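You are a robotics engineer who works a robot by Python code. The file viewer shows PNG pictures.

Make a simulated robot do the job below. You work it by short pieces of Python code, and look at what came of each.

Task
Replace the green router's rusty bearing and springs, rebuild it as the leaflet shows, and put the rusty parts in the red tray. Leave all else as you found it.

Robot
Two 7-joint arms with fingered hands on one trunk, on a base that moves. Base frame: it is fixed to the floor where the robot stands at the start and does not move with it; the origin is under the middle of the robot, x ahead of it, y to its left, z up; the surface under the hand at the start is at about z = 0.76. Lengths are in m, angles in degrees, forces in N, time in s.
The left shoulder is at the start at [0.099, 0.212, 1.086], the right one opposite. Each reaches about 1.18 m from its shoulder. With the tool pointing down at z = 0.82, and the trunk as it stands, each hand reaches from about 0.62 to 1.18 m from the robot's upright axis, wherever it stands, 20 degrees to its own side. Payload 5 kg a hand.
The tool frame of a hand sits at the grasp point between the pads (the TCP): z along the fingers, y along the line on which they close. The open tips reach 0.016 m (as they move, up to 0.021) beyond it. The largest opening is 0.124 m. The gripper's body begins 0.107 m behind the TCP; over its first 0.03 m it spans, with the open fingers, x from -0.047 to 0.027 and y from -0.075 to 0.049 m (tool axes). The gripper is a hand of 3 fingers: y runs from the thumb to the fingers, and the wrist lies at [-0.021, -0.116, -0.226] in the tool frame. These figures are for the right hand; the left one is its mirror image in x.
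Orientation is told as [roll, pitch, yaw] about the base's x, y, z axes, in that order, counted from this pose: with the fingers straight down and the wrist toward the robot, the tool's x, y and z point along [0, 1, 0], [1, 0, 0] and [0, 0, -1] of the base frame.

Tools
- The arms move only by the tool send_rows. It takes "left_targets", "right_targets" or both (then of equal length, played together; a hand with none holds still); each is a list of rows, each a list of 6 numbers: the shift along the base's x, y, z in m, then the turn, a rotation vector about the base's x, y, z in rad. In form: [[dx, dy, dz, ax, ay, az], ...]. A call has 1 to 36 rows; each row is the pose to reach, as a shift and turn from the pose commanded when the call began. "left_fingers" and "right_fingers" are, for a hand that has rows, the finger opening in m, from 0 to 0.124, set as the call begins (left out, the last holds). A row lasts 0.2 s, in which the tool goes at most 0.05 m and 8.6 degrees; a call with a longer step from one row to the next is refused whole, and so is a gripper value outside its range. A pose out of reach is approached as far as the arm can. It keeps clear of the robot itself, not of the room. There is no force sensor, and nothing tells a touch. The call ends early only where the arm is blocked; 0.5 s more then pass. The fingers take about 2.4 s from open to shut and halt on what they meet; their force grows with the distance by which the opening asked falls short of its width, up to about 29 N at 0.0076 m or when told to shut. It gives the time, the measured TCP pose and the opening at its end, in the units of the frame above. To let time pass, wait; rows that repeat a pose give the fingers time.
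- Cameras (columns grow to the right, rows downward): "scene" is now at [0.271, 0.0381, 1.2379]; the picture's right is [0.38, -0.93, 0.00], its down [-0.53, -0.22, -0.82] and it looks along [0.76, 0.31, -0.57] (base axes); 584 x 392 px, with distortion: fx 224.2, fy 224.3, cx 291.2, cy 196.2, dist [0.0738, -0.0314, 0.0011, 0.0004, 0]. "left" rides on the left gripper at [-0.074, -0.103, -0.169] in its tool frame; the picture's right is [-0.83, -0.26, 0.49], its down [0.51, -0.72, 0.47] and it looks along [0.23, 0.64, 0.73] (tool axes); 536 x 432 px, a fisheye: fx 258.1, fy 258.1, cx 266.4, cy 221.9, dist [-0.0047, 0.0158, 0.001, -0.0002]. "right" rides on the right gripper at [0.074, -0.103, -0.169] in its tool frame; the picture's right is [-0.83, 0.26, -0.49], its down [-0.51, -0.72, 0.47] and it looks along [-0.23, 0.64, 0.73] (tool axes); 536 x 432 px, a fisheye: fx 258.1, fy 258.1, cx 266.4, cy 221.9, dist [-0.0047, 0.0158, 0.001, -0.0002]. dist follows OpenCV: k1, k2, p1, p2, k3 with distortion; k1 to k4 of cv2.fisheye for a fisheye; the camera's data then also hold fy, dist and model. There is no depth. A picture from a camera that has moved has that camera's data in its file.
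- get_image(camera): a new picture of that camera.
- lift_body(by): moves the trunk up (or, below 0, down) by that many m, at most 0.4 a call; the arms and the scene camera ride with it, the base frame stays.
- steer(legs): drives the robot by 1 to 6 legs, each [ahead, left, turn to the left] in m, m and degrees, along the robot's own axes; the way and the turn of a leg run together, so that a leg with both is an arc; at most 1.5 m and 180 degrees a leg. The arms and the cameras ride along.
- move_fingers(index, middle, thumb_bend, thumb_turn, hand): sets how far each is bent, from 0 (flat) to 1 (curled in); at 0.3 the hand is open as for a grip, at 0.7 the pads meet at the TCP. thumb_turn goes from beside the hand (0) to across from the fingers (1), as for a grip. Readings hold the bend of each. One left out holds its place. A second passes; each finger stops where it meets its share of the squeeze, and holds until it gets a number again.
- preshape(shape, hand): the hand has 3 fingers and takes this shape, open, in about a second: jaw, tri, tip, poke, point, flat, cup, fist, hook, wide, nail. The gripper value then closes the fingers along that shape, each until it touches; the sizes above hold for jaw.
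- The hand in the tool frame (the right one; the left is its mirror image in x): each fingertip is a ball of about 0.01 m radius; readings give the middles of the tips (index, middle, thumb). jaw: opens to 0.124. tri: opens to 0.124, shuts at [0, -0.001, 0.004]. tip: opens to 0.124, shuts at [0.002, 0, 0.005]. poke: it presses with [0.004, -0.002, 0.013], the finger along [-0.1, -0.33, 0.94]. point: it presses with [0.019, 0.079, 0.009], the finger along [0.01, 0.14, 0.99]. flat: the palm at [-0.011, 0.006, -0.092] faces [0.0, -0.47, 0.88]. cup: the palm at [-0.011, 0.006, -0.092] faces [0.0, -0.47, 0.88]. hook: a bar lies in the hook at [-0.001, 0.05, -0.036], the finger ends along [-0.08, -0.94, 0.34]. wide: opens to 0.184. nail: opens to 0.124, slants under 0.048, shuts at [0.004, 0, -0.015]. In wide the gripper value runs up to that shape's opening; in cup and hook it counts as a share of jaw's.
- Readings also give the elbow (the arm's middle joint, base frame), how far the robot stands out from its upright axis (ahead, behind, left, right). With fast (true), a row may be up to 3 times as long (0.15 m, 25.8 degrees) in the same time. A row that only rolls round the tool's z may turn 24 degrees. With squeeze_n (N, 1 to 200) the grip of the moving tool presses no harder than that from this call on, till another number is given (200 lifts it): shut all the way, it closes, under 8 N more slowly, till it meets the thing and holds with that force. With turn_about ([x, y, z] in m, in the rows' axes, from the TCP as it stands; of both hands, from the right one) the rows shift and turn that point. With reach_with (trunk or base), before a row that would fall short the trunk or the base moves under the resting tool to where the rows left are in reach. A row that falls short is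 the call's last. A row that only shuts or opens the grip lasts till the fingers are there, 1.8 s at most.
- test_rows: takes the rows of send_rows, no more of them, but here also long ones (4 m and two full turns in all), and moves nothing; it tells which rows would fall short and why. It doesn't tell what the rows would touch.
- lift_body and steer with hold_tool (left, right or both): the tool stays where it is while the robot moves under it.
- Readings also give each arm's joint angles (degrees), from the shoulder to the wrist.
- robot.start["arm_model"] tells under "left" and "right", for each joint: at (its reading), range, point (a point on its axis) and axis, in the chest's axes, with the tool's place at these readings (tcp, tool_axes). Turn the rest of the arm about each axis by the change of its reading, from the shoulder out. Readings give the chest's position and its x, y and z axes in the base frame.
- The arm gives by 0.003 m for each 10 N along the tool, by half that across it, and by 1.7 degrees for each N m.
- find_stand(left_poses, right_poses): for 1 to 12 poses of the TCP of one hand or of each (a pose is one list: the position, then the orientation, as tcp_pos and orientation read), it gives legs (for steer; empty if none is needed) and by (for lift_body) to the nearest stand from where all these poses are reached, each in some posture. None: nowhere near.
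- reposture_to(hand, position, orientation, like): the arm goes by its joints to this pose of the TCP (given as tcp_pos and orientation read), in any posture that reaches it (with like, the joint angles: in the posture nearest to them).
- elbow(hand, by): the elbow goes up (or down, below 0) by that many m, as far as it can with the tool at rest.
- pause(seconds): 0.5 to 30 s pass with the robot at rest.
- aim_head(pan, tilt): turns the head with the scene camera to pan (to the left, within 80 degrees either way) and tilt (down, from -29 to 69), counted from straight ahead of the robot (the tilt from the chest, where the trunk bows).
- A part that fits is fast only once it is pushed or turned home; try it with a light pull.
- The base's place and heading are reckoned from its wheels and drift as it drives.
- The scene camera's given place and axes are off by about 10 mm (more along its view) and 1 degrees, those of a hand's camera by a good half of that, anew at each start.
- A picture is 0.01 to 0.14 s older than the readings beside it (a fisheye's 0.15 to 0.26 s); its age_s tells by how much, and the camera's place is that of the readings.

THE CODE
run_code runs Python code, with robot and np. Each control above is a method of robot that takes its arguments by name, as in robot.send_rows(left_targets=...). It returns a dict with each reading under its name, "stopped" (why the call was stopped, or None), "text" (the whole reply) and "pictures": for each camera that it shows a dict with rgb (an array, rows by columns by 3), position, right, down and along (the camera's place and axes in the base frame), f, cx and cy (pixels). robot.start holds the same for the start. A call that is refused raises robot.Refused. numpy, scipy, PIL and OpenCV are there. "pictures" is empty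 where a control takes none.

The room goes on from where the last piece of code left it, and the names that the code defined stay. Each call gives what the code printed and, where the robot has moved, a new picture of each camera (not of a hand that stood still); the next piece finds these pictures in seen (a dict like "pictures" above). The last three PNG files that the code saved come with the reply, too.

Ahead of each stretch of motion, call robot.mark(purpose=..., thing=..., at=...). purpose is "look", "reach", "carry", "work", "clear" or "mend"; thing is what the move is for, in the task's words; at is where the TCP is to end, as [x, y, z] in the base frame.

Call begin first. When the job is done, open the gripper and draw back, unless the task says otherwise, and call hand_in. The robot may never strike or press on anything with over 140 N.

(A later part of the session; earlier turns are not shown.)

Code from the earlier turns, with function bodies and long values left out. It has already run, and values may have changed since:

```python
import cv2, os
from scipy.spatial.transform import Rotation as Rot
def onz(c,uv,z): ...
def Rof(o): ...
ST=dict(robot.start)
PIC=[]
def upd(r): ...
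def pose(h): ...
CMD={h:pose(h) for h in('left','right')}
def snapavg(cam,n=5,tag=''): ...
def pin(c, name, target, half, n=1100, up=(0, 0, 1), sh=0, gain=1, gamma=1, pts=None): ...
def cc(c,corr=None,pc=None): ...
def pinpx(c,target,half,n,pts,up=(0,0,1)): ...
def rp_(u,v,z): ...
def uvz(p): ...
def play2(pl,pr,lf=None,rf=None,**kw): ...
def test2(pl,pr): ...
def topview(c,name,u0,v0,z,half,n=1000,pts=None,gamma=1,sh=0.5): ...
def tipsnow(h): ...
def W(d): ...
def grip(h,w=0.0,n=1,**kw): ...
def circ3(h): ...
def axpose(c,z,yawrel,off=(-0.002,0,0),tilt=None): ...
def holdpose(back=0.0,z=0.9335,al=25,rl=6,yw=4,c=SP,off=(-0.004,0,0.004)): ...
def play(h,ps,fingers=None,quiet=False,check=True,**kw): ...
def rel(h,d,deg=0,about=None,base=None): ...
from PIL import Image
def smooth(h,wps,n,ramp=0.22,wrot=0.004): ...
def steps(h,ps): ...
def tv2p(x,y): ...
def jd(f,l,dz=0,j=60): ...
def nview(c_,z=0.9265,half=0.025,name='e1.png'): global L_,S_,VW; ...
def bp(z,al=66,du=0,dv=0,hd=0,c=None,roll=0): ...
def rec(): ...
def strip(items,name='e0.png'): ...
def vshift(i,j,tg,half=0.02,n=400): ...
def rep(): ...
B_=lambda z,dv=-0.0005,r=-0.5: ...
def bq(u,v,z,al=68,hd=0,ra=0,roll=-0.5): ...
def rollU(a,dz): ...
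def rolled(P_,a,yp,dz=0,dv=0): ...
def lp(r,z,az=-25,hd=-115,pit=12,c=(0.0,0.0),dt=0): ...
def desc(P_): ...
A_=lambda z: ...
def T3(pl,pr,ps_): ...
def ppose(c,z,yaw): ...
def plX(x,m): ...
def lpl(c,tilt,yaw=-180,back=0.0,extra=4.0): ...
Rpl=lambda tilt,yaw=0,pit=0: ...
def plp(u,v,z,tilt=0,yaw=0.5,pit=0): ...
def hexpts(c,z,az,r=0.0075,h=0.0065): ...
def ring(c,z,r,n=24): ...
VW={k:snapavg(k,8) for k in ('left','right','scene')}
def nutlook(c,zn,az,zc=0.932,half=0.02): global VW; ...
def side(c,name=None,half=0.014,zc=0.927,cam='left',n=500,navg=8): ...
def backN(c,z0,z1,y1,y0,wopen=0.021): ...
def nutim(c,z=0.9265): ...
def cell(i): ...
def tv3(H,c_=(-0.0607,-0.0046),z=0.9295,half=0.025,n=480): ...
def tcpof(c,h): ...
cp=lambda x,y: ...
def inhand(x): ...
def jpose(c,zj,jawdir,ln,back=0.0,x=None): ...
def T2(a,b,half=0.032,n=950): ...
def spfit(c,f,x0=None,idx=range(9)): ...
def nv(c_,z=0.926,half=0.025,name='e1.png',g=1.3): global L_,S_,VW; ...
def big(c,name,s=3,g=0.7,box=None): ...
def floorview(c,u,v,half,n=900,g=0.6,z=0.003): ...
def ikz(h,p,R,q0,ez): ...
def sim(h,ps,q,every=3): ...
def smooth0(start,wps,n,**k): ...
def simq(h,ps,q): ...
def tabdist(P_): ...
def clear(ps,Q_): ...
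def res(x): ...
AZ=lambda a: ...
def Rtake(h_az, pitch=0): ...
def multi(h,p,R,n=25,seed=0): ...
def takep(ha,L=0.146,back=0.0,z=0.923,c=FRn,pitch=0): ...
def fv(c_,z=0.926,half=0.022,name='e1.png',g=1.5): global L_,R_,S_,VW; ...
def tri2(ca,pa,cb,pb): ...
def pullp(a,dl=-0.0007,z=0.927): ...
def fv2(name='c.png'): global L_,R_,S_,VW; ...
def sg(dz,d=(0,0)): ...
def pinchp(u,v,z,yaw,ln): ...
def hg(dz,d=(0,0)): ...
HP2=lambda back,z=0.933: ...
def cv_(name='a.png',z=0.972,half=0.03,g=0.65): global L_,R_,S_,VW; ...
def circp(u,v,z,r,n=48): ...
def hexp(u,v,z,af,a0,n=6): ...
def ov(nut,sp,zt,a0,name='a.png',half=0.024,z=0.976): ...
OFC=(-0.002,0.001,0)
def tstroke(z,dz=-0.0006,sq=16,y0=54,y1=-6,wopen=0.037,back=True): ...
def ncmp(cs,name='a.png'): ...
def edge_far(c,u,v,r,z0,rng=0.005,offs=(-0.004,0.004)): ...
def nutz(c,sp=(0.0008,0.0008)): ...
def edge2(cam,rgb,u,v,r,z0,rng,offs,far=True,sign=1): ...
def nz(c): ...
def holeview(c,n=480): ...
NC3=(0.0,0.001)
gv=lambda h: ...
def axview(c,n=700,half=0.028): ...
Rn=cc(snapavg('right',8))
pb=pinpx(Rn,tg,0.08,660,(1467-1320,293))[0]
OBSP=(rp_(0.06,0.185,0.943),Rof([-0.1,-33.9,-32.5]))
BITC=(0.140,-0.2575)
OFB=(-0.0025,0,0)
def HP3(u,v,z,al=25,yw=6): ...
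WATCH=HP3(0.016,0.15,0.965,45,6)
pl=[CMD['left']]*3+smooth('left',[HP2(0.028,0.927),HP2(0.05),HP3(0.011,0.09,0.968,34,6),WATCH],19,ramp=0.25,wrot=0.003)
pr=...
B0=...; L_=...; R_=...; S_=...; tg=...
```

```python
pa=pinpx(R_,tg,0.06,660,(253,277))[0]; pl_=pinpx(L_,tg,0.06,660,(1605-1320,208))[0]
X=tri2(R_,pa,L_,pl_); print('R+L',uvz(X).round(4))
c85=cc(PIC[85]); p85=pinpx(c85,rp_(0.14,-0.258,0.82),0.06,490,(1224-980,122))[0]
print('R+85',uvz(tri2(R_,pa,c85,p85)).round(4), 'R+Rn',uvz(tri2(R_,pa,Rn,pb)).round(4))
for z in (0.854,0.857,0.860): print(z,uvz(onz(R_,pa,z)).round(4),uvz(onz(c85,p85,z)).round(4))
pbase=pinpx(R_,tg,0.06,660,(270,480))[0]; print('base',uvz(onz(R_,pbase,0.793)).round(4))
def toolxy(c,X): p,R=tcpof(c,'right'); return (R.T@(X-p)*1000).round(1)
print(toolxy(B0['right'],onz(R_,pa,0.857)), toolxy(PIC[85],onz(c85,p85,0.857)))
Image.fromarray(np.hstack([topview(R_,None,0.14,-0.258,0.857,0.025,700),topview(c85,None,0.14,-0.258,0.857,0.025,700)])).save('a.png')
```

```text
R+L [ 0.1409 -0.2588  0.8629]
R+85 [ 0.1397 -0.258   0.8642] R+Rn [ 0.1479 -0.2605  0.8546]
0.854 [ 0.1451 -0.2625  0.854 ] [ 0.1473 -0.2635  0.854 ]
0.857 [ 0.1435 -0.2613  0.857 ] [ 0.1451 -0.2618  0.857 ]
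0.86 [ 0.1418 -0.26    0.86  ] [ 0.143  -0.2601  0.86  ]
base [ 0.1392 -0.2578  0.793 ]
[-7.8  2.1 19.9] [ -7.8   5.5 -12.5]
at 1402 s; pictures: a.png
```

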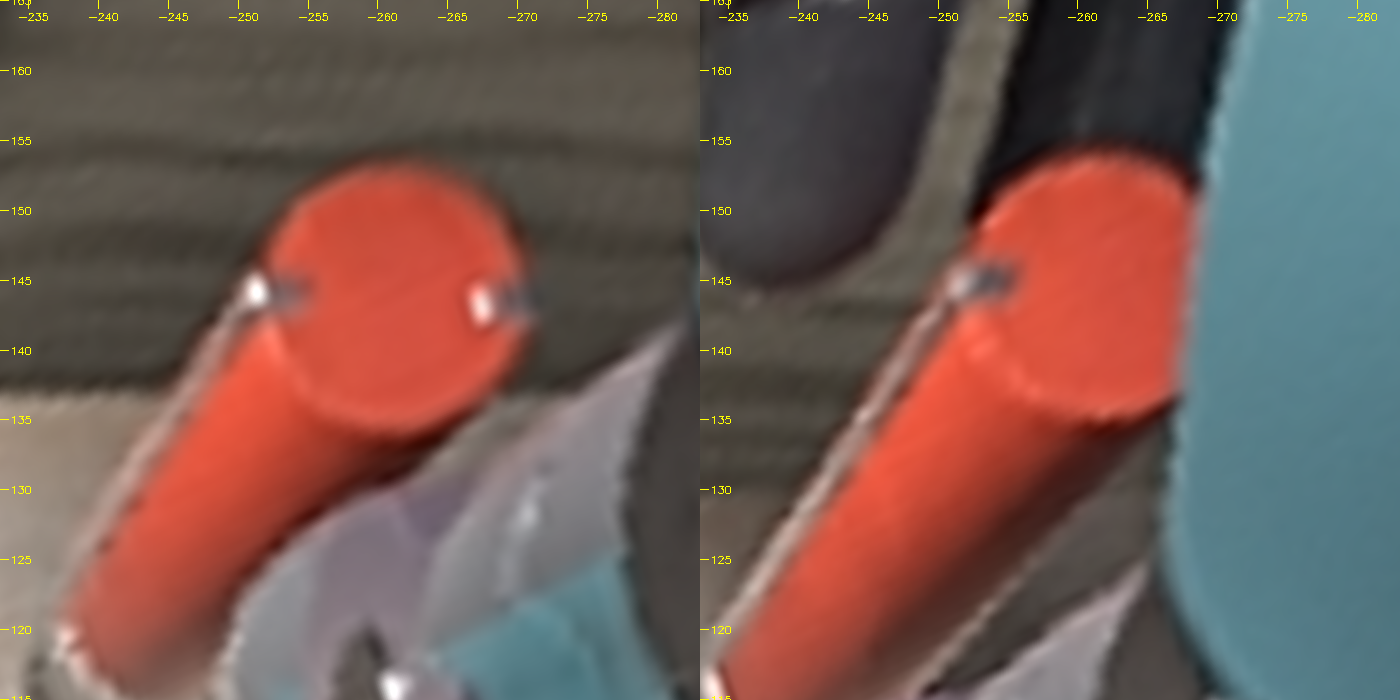

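```python
b=CMD['right']
play('right',[rel('right',d,0,None,b) for d in ((-0.4,-1,-3),(-0.8,-2,-11),(-1,-2.2,-21),(-1,-2.2,-29),(-1,-2.2,-32))],quiet=True)
grip('right',0,squeeze_n=18); print(circ3('right'))
B1={k:snapavg(k,4) for k in ('left','scene','right')}
Image.fromarray(np.hstack([pin(cc(B1[k]),None,tg,0.06,660,sh=0.7,gamma=0.8) for k in ('right','scene','left')])).save('a.png')
```

```text
right [0.7427, -0.0856, 0.8443] [0.3, 0.0, 11.2] w 0.0102 q [115.2, 43.5, -103.8, 111.0, 45.1, -59.3, 72.4] elb [0.4474, -0.5137, 1.1831] t 1405.0  
[[0.0082, 0.0117, 0.0053], [-0.016, 0.0121, 0.0054], [0.0007, -0.0188, 0.0024]] give [1.8 1.1 0.3]
(array([-4.1205, -1.4425]), np.float64(18.0), array([ 139.5402, -260.5139,  839.9118]))
at 1405 s; pictures: scene, right, a.png
```

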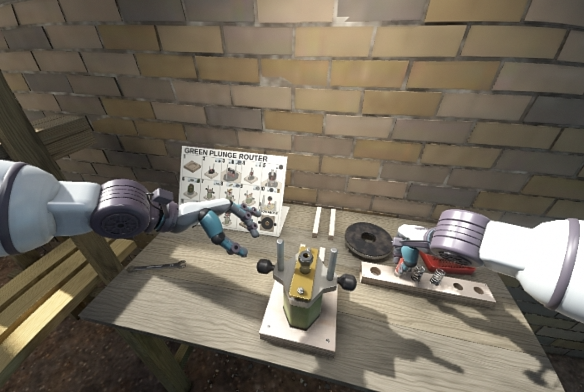

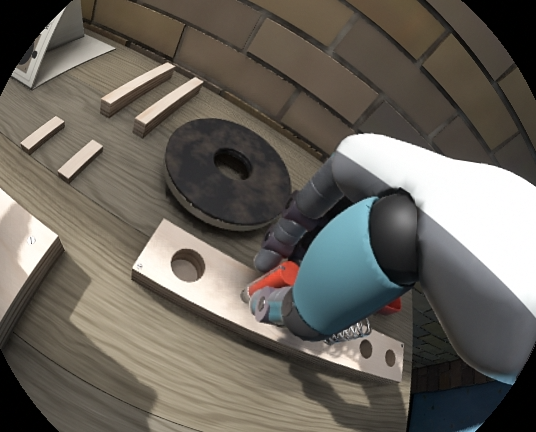

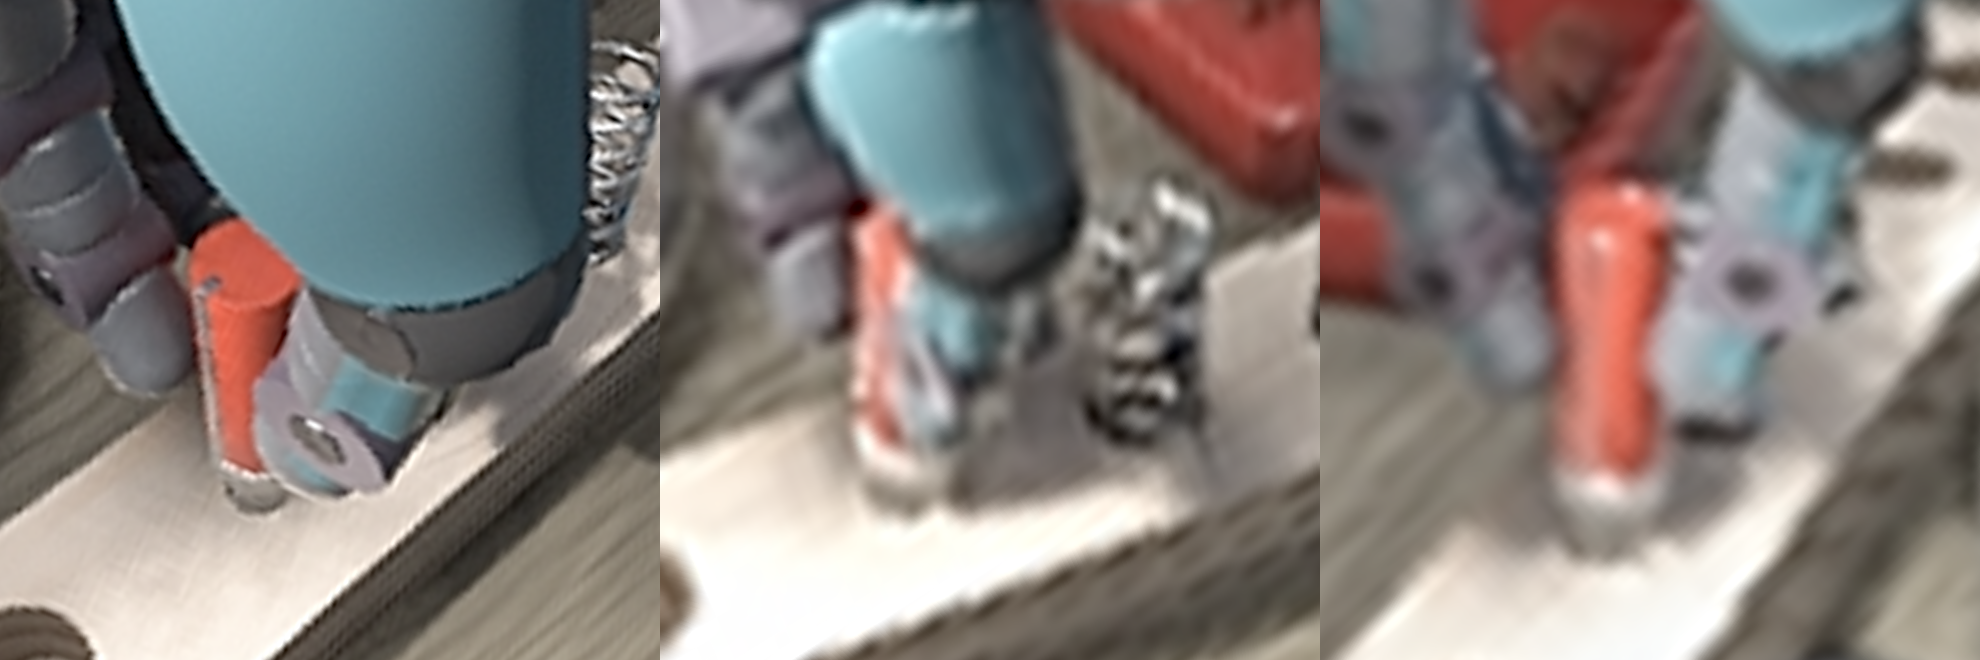

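```python
b=CMD['right']
robot.mark(purpose='carry',thing='bit',at=[float(x) for x in axpose((0.001,0.001),1.02,0,OFB)[0]])
play('right',[rel('right',(0,0,d),0,None,b) for d in (2,7,15,24,33,42)]); print(circ3('right'),ST['right_fingertips'])
B2={k:snapavg(k,4) for k in ('left','scene','right')}
Image.fromarray(np.hstack([pin(cc(B2[k]),None,rp_(0.14,-0.26,0.85),0.07,660,sh=0.7,gamma=0.8) for k in ('right','scene','left')])).save('a.png')
```

```text
right [0.7415, -0.0857, 0.8872] [0.3, 0.0, 11.1] w 0.0062 q [119.5, 44.2, -102.9, 112.9, 49.6, -61.4, 71.0] elb [0.4458, -0.5218, 1.2027] t 1406.6  
(array([-3.7269,  0.5677]), np.float64(16.8), array([ 140.3418, -259.9761,  882.4806])) [[0.0098, 0.0106, 0.0053], [-0.016, 0.0121, 0.0054], [-0.0002, -0.0159, 0.0034]]
at 1407 s; pictures: scene, right, a.png
```

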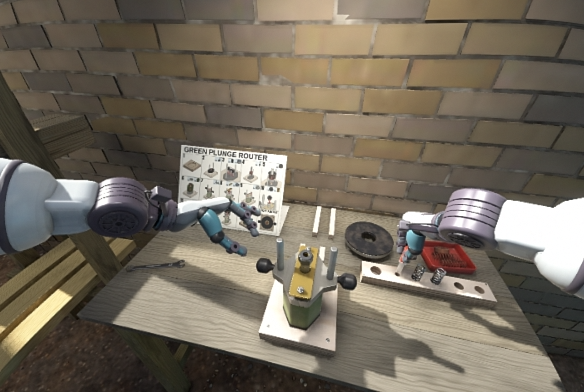

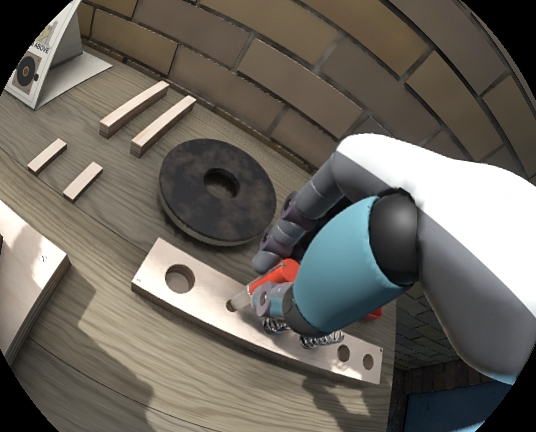

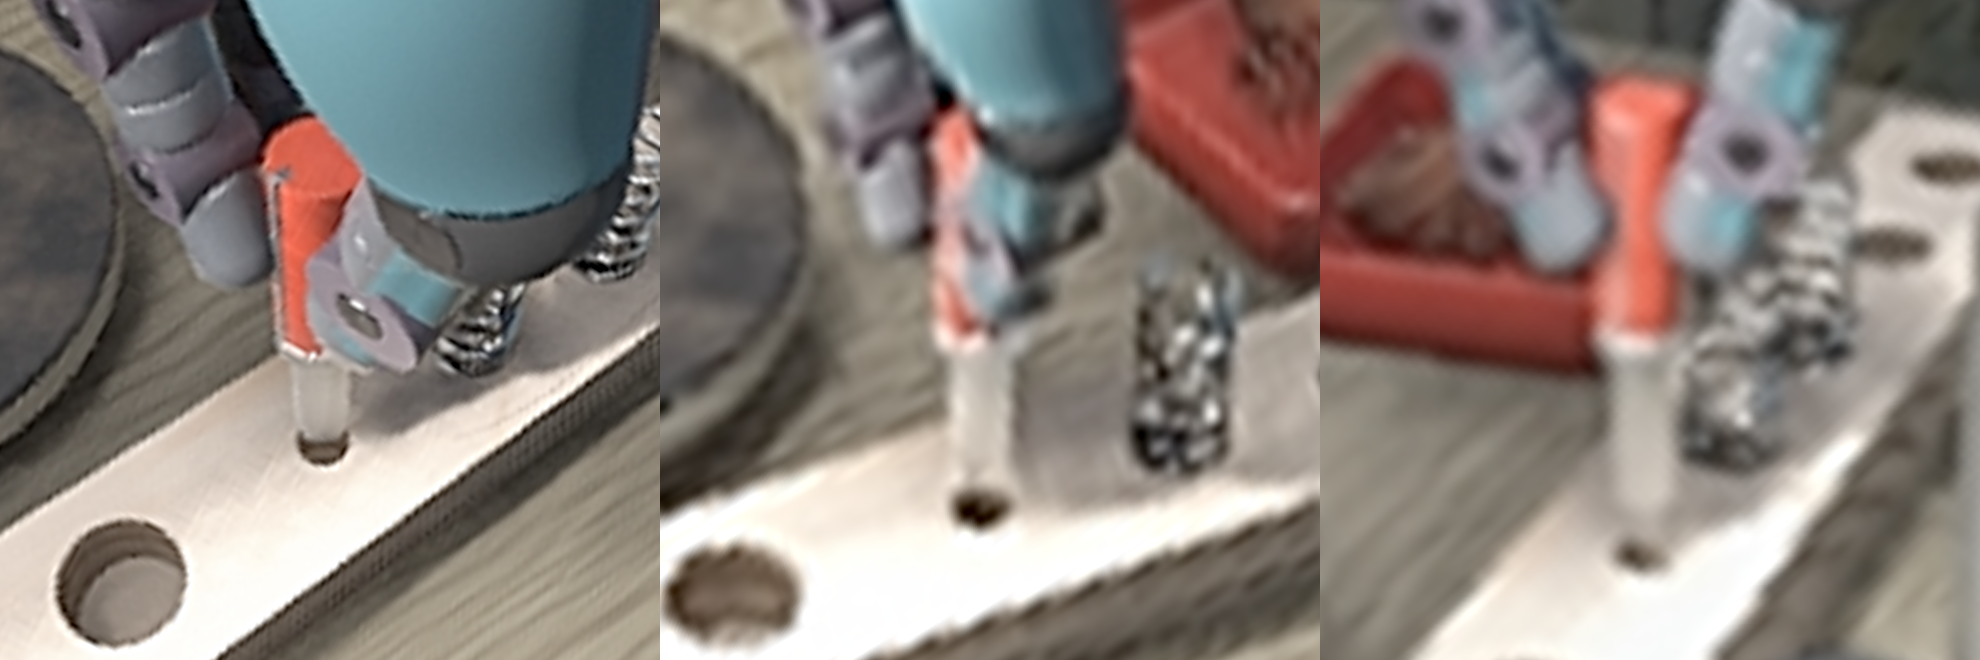

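```python
OFB=(-0.0035,0,0)
pr=smooth('right',[axpose((0.138,-0.25),0.93,0,OFB),axpose((0.118,-0.18),1.02,0,OFB),axpose((0.072,-0.06),1.075,0,OFB),axpose((0.02,-0.008),1.076,0,OFB),axpose((0.001,0.001),1.064,0,OFB)],22,ramp=0.28); print(steps('right',pr))
sim('right',pr,ST['right_joint angles'],7)
play('right',pr); print(circ3('right'),ST['right_fingertips'])
def bv(name='a.png',z=1.0,half=0.06,g=0.75,pts=None):
    global VW,L_,S_,R_
    VW={k:snapavg(k,6) for k in ('left','right','scene')}; L_,R_,S_=[cc(VW[k]) for k in ('left','right','scene')]
    Image.fromarray(np.hstack([pin(c,None,rp_(0.001,0.001,z),half,660,sh=0.7,gamma=g,pts=pts) for c in (L_,R_,S_)])).save(name); return VW
B3=bv(z=1.02,half=0.075)
```

```text
(np.float64(0.025), np.float64(0.0))
[ 120.   44. -103.  113.   50.  -62.   71.] 0.0 elb [-0.23 -0.63  1.21] wr [ 0.02 -0.28  1.11] tcp [ 0.14 -0.26  0.89] yaw -0
[128.  40. -98. 116.  59. -71.  73.] 0.0 elb [-0.21 -0.6   1.26] wr [ 0.01 -0.22  1.23] tcp [ 0.13 -0.2   1.  ] yaw -0
[134.  26. -93. 118.  66. -82.  85.] 0.0 elb [-0.15 -0.51  1.32] wr [-0.04 -0.08  1.3 ] tcp [ 0.08 -0.06  1.07] yaw -0
[134.  19. -93. 125.  66. -88.  97.] 0.0 elb [-0.12 -0.46  1.33] wr [-0.11 -0.02  1.29] tcp [0.   0.   1.06] yaw -0
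right [0.5573, 0.1447, 1.0657] [0.3, -0.1, 11.2] w 0.0067 q [132.4, 18.9, -92.6, 124.7, 64.6, -87.5, 96.7] elb [0.5272, -0.334, 1.3255] t 1411.4  
(array([-3.7269,  0.5677]), np.float64(16.8), array([   1.6821,    0.3772, 1060.9815])) [[0.0098, 0.0106, 0.0053], [-0.016, 0.0121, 0.0054], [-0.0002, -0.0159, 0.0034]]
at 1411 s; pictures: scene, right, a.png
```

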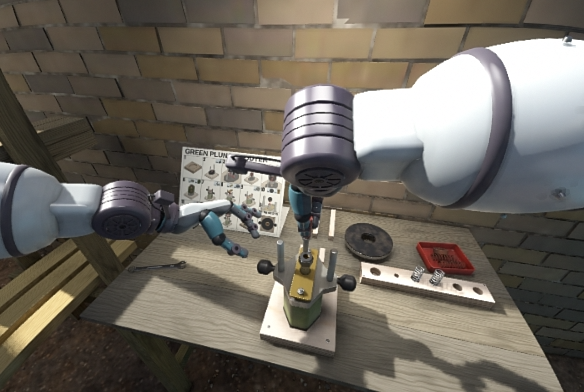

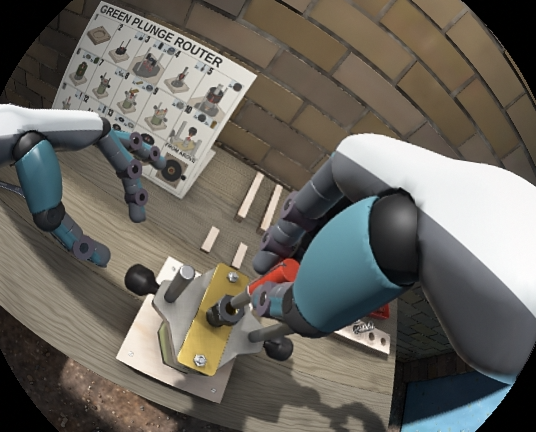

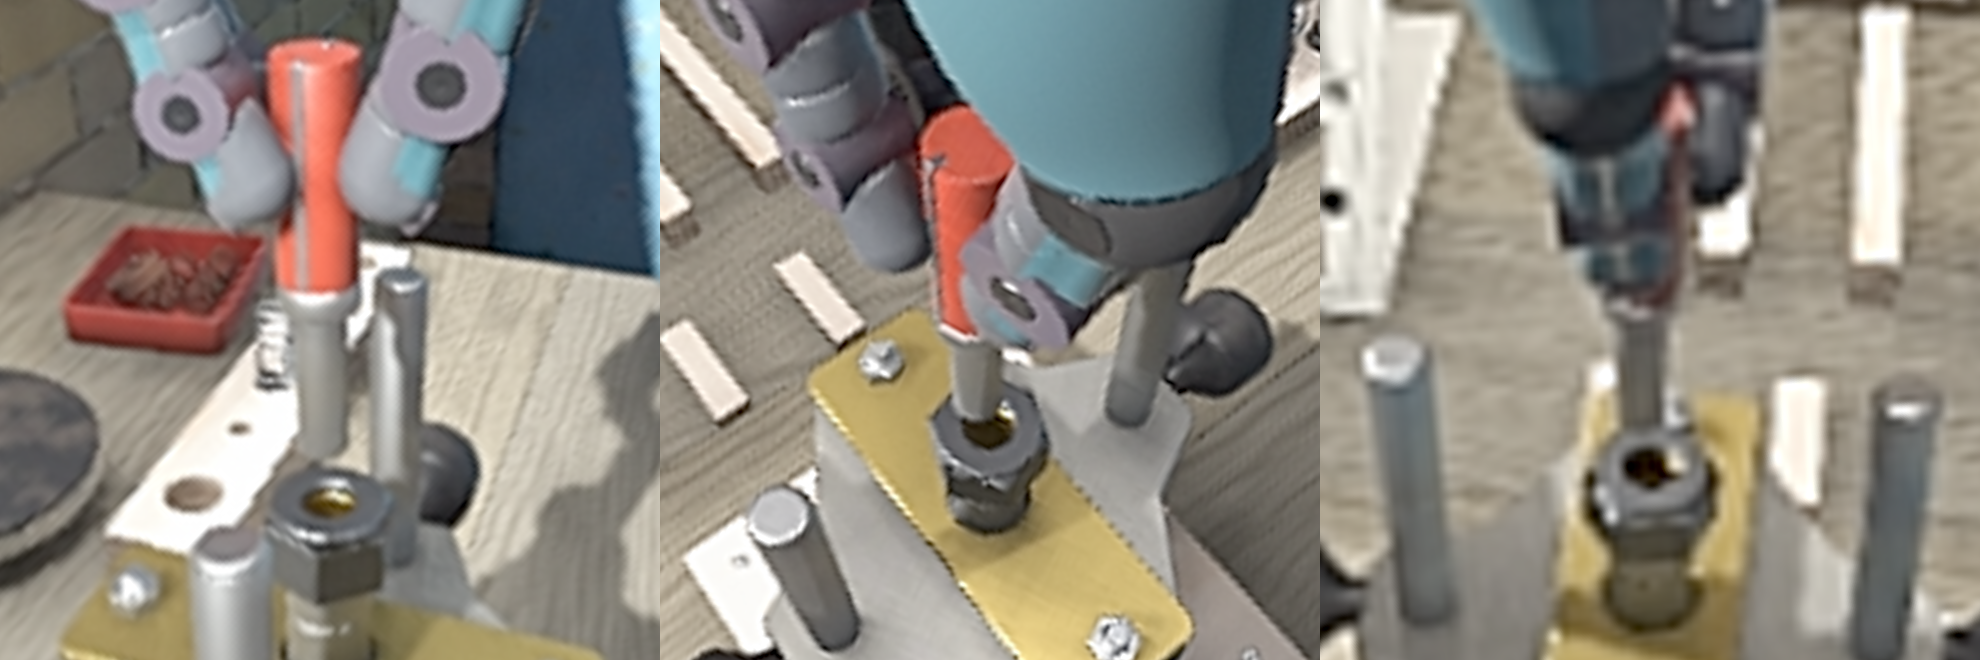

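```python
def ruler(im,half,n):
    for k in range(-60,61):
        t=int(round((k*0.002+half)/(2*half)*(n-1)))
        if 0<=t<n: cv2.line(im,(t,n-1),(t,n-(14 if k%5==0 else 7)),(255,255,0))
    return im
def tall(c,z,half=0.06,n=1500,w=600,g=0.7):
    im=pin(c,None,rp_(0.001,0.001,z),half,n,sh=0.8,gamma=g,pts=np.array([rp_(0.001,0.001,zz) for zz in np.arange(0.93,1.09,0.005)])); return im[:,n//2-w//2:n//2+w//2]
Image.fromarray(np.hstack([tall(L_,1.022,0.068),tall(R_,1.0,0.045),tall(S_,1.0,0.055)])).save('a.png')
for c in (L_,R_,S_): q=uvz(c['position']); print(q.round(3),np.degrees(np.arctan2(-q[1],-q[0])).round(1))
```

```text
[-0.076  0.223  1.154] -71.3
[-0.091  0.073  1.219] -38.7
[-0.342 -0.036  1.379] 6.0
at 1411 s; pictures: a.png
```

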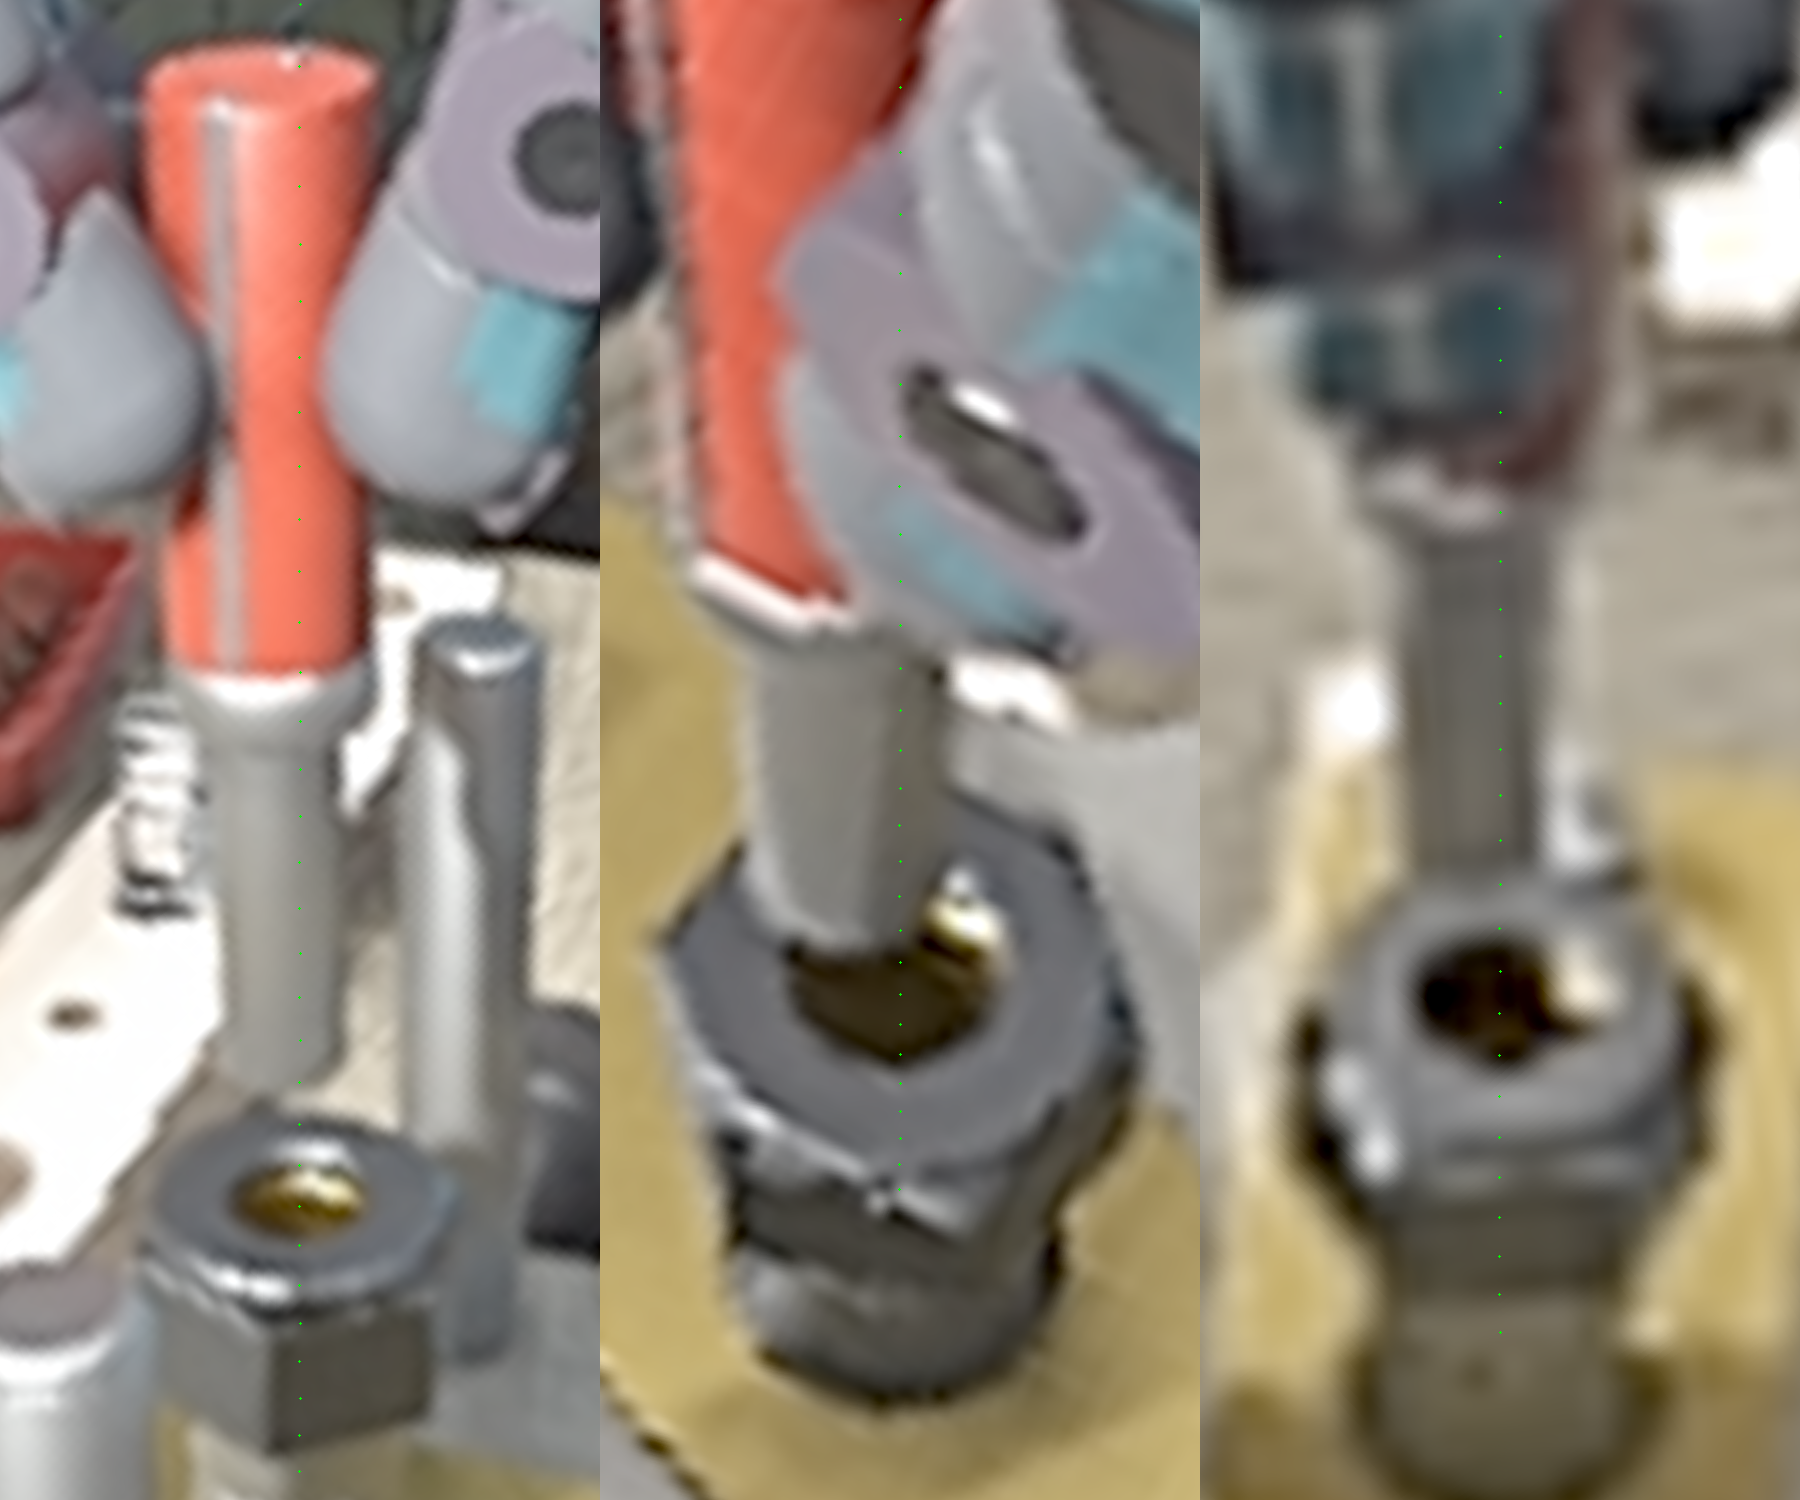

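```python
def rel3(base,d,rv=(0,0,0),about=None):
    p,R=base; Q=Rot.from_rotvec(W(np.radians(np.array(rv,float)))).as_matrix(); a=p if about is None else about
    return a+Q@(p-a)+W(np.array(d,float)/1000),Q@R
b=CMD['right']; tip=b[0]-[0,0,0.0787]
play('right',[rel3(b,(-1.2*f,-2.6*f,dz),(0,-0.6*f,0),tip) for f,dz in ((0.4,-2),(0.85,-6),(1,-10),(1,-13),(1,-14))])
B4=bv('b.png',z=1.0,half=0.05)
Image.fromarray(np.hstack([tall(L_,0.985,0.035,1000),tall(R_,0.98,0.03,1000),tall(S_,0.985,0.035,1000)])).save('a.png')
```

```text
right [0.5571, 0.143, 1.0525] [-0.2, -0.8, 10.6] w 0.0069 q [131.6, 18.8, -93.6, 125.5, 62.7, -88.0, 98.0] elb [0.5296, -0.3328, 1.3214] t 1412.6
at 1413 s; pictures: scene, right, b.png, a.png
```

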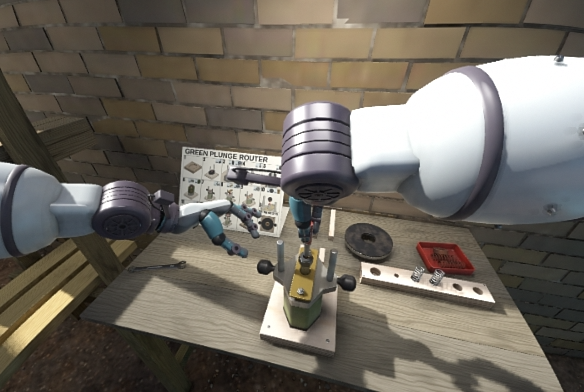

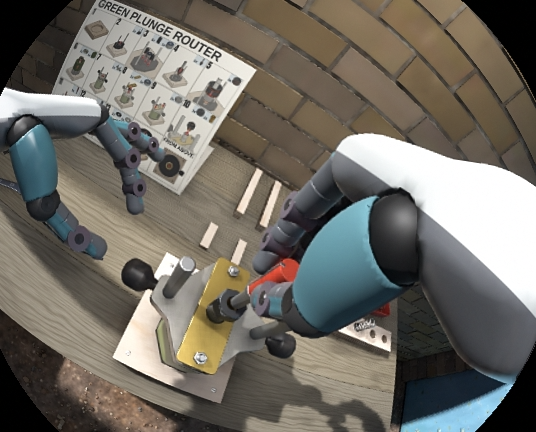

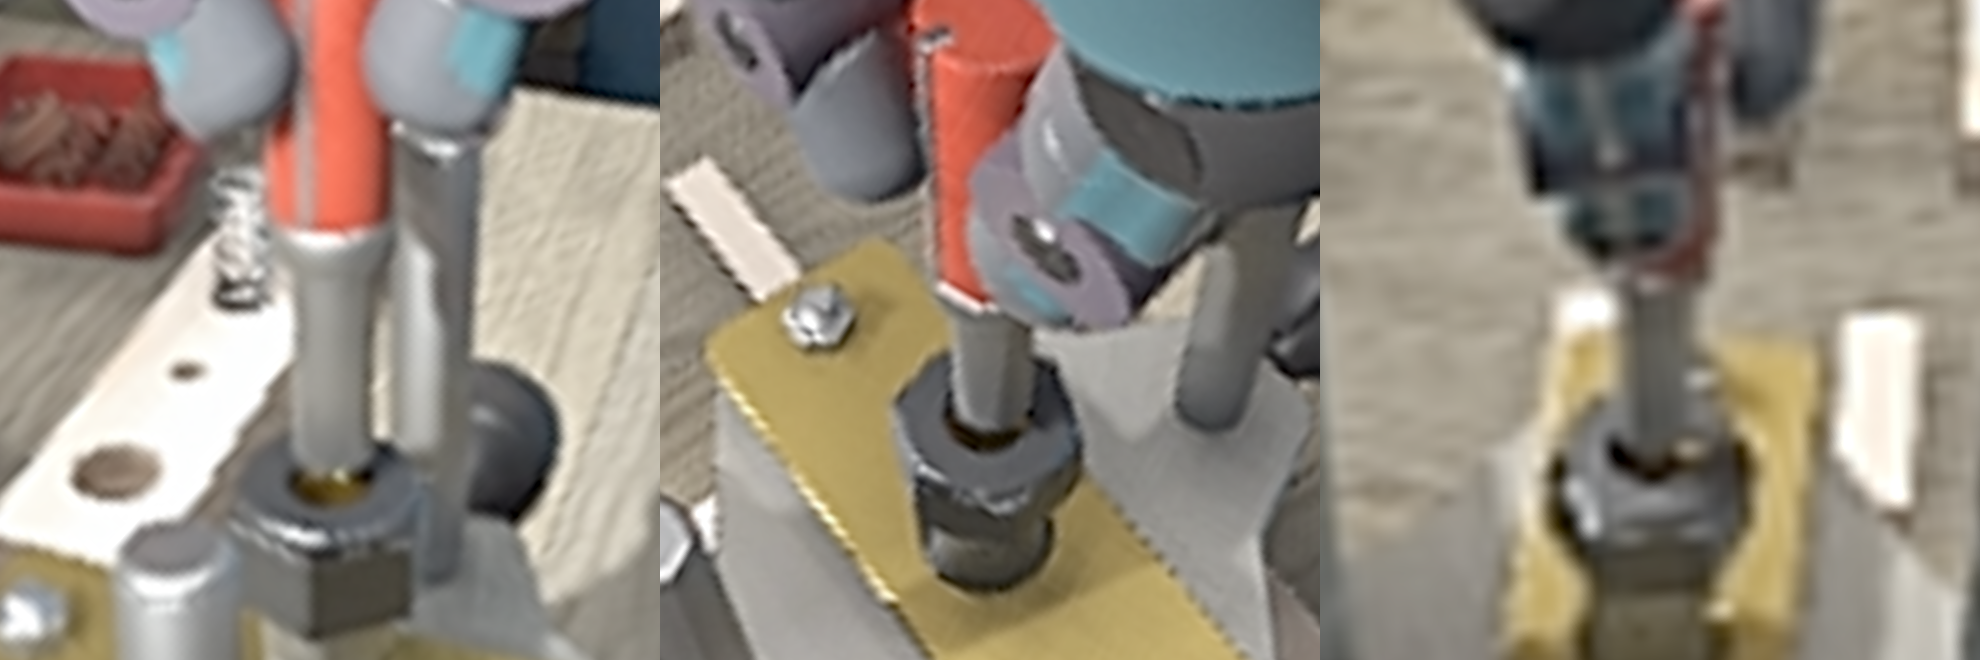

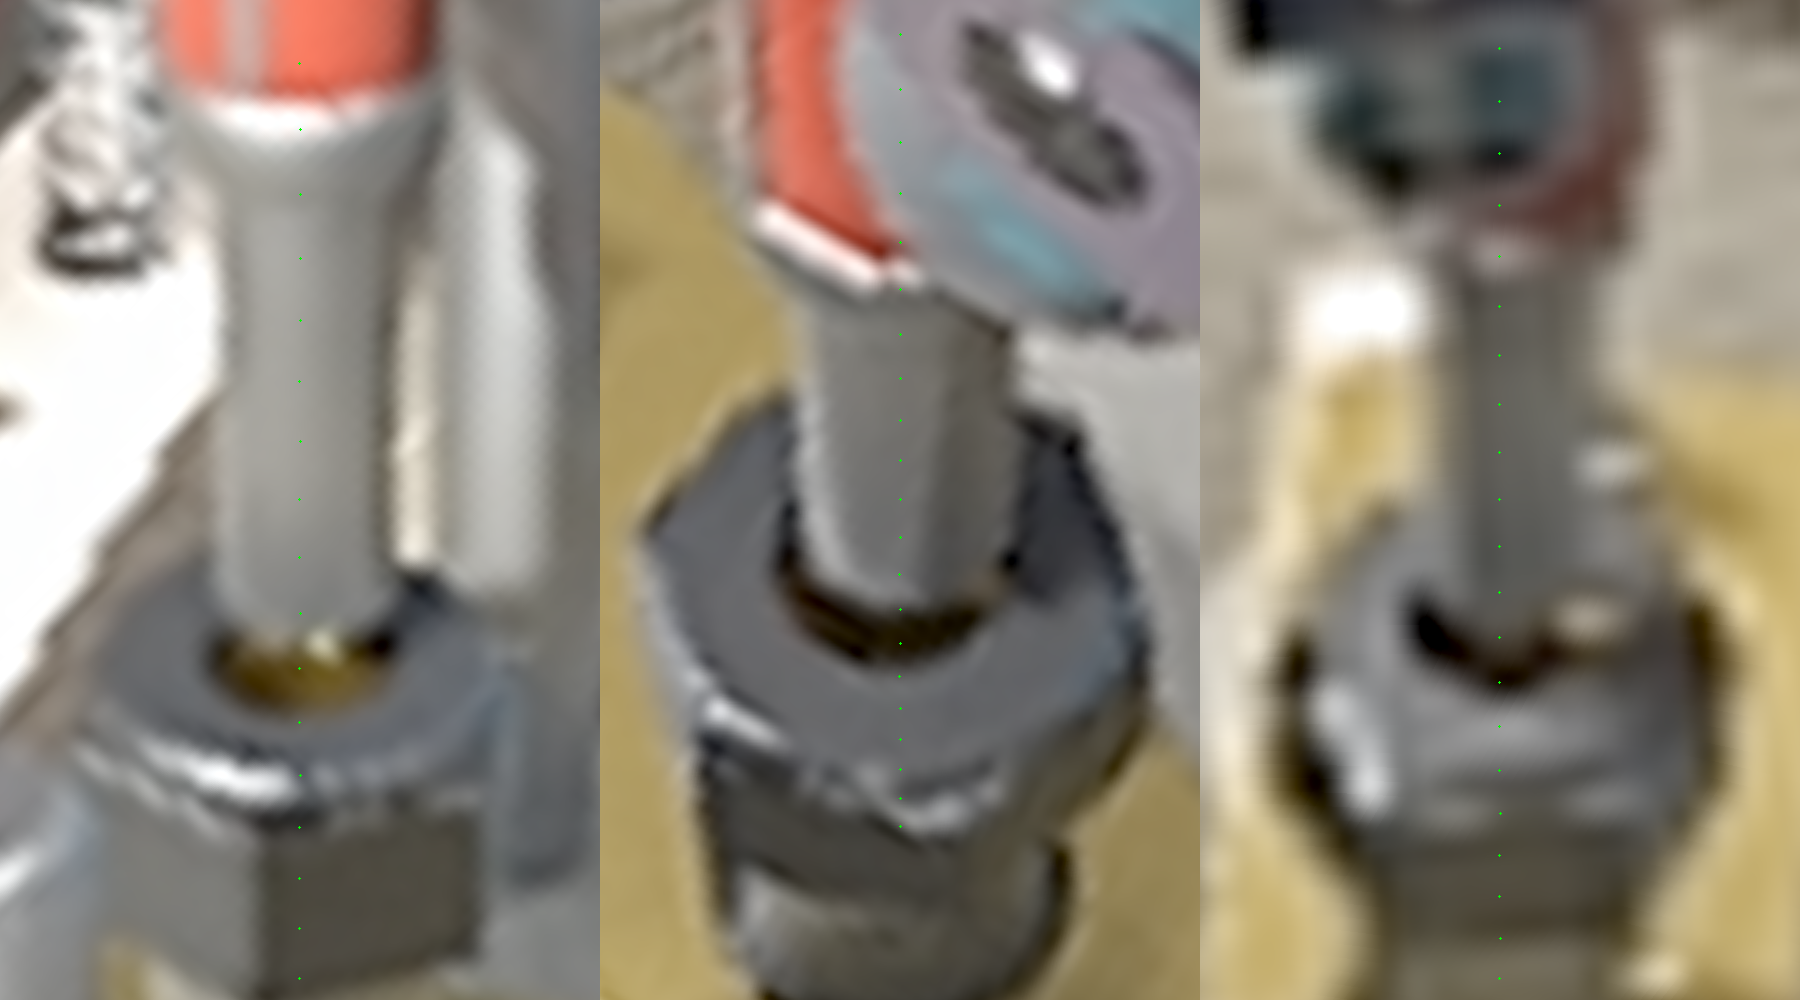

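```python
b=CMD['right']
robot.mark(purpose='work',thing='bit',at=[float(x) for x in b[0]-[0,0,0.034]])
play('right',[rel3(b,(-0.1,0.5,dz)) for dz in (-1.5,-4,-7,-10,-14,-18,-22)]); print(ST['right_fingertips'],((pose('right')[0]-CMD['right'][0])*1000).round(1))
B5=bv('b.png',z=1.0,half=0.06,pts=np.vstack([circp(0.001,0.001,1.039,0.0095,24)]))
```

```text
right [0.5569, 0.1429, 1.0302] [0.0, -0.8, 10.6] w 0.007 q [129.7, 18.5, -95.1, 125.8, 60.1, -87.8, 99.0] elb [0.5317, -0.3321, 1.3037] t 1414.5  
[[0.0098, 0.0106, 0.0053], [-0.0151, 0.0111, 0.0041], [0.0011, -0.0164, 0.0034]] [1.4 0.2 2.2]
at 1414 s; pictures: scene, right, b.png
```

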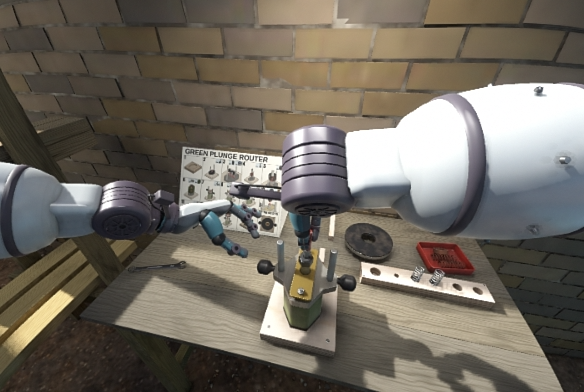

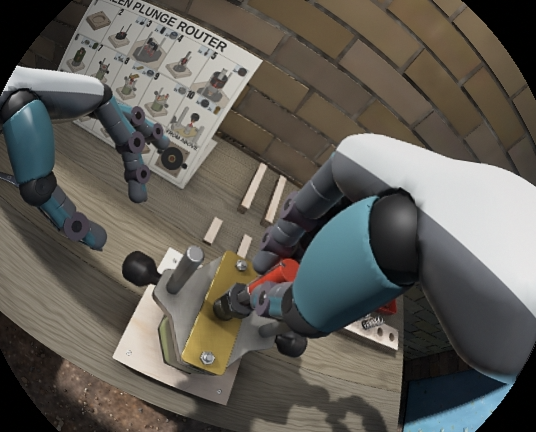

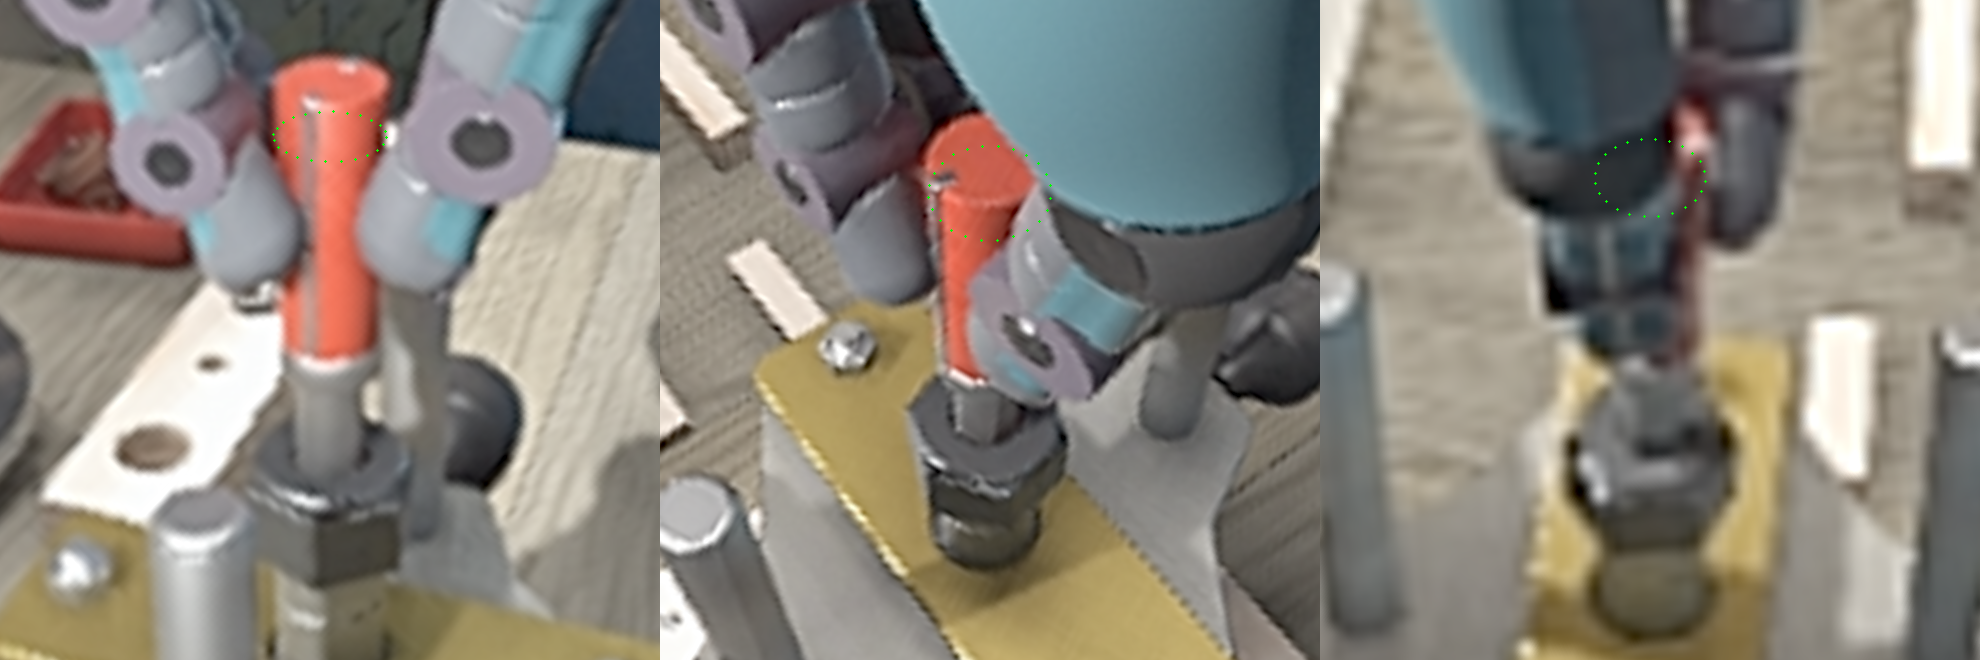

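```python
b=CMD['right']
play('right',[rel3(b,(0,0,dz)) for dz in (-1,-3.5,-6.5,-9,-11.5,-13.5,-15.5)],fingers=0,squeeze_n=28); print(ST['right_fingertips'],((pose('right')[0]-CMD['right'][0])*1000).round(1))
B6_=bv('b.png',z=1.0,half=0.06,pts=np.vstack([circp(0.001,0.001,1.039,0.0095,24)]))
Image.fromarray(np.hstack([pin(cc(c),None,rp_(0.001,0.001,0.995),0.055,900,sh=0.7,gamma=0.7,pts=np.vstack([circp(0.001,0.001,1.039,0.0095,24),circp(0.001,0.001,0.970,0.0135,24)])) for c in (B6_['left'],PIC[57])])).save('a.png')
```

```text
right [0.5571, 0.1437, 1.0162] [0.1, -0.8, 10.6] w 0.006 q [126.9, 18.4, -96.6, 125.7, 57.2, -87.3, 99.6] elb [0.5326, -0.33, 1.3002] t 1416.3  
[[0.0075, 0.0108, 0.0046], [-0.0151, 0.0111, 0.0041], [0.0011, -0.0164, 0.0034]] [1.6 1.  3.7]
at 1416 s; pictures: scene, right, b.png, a.png
```

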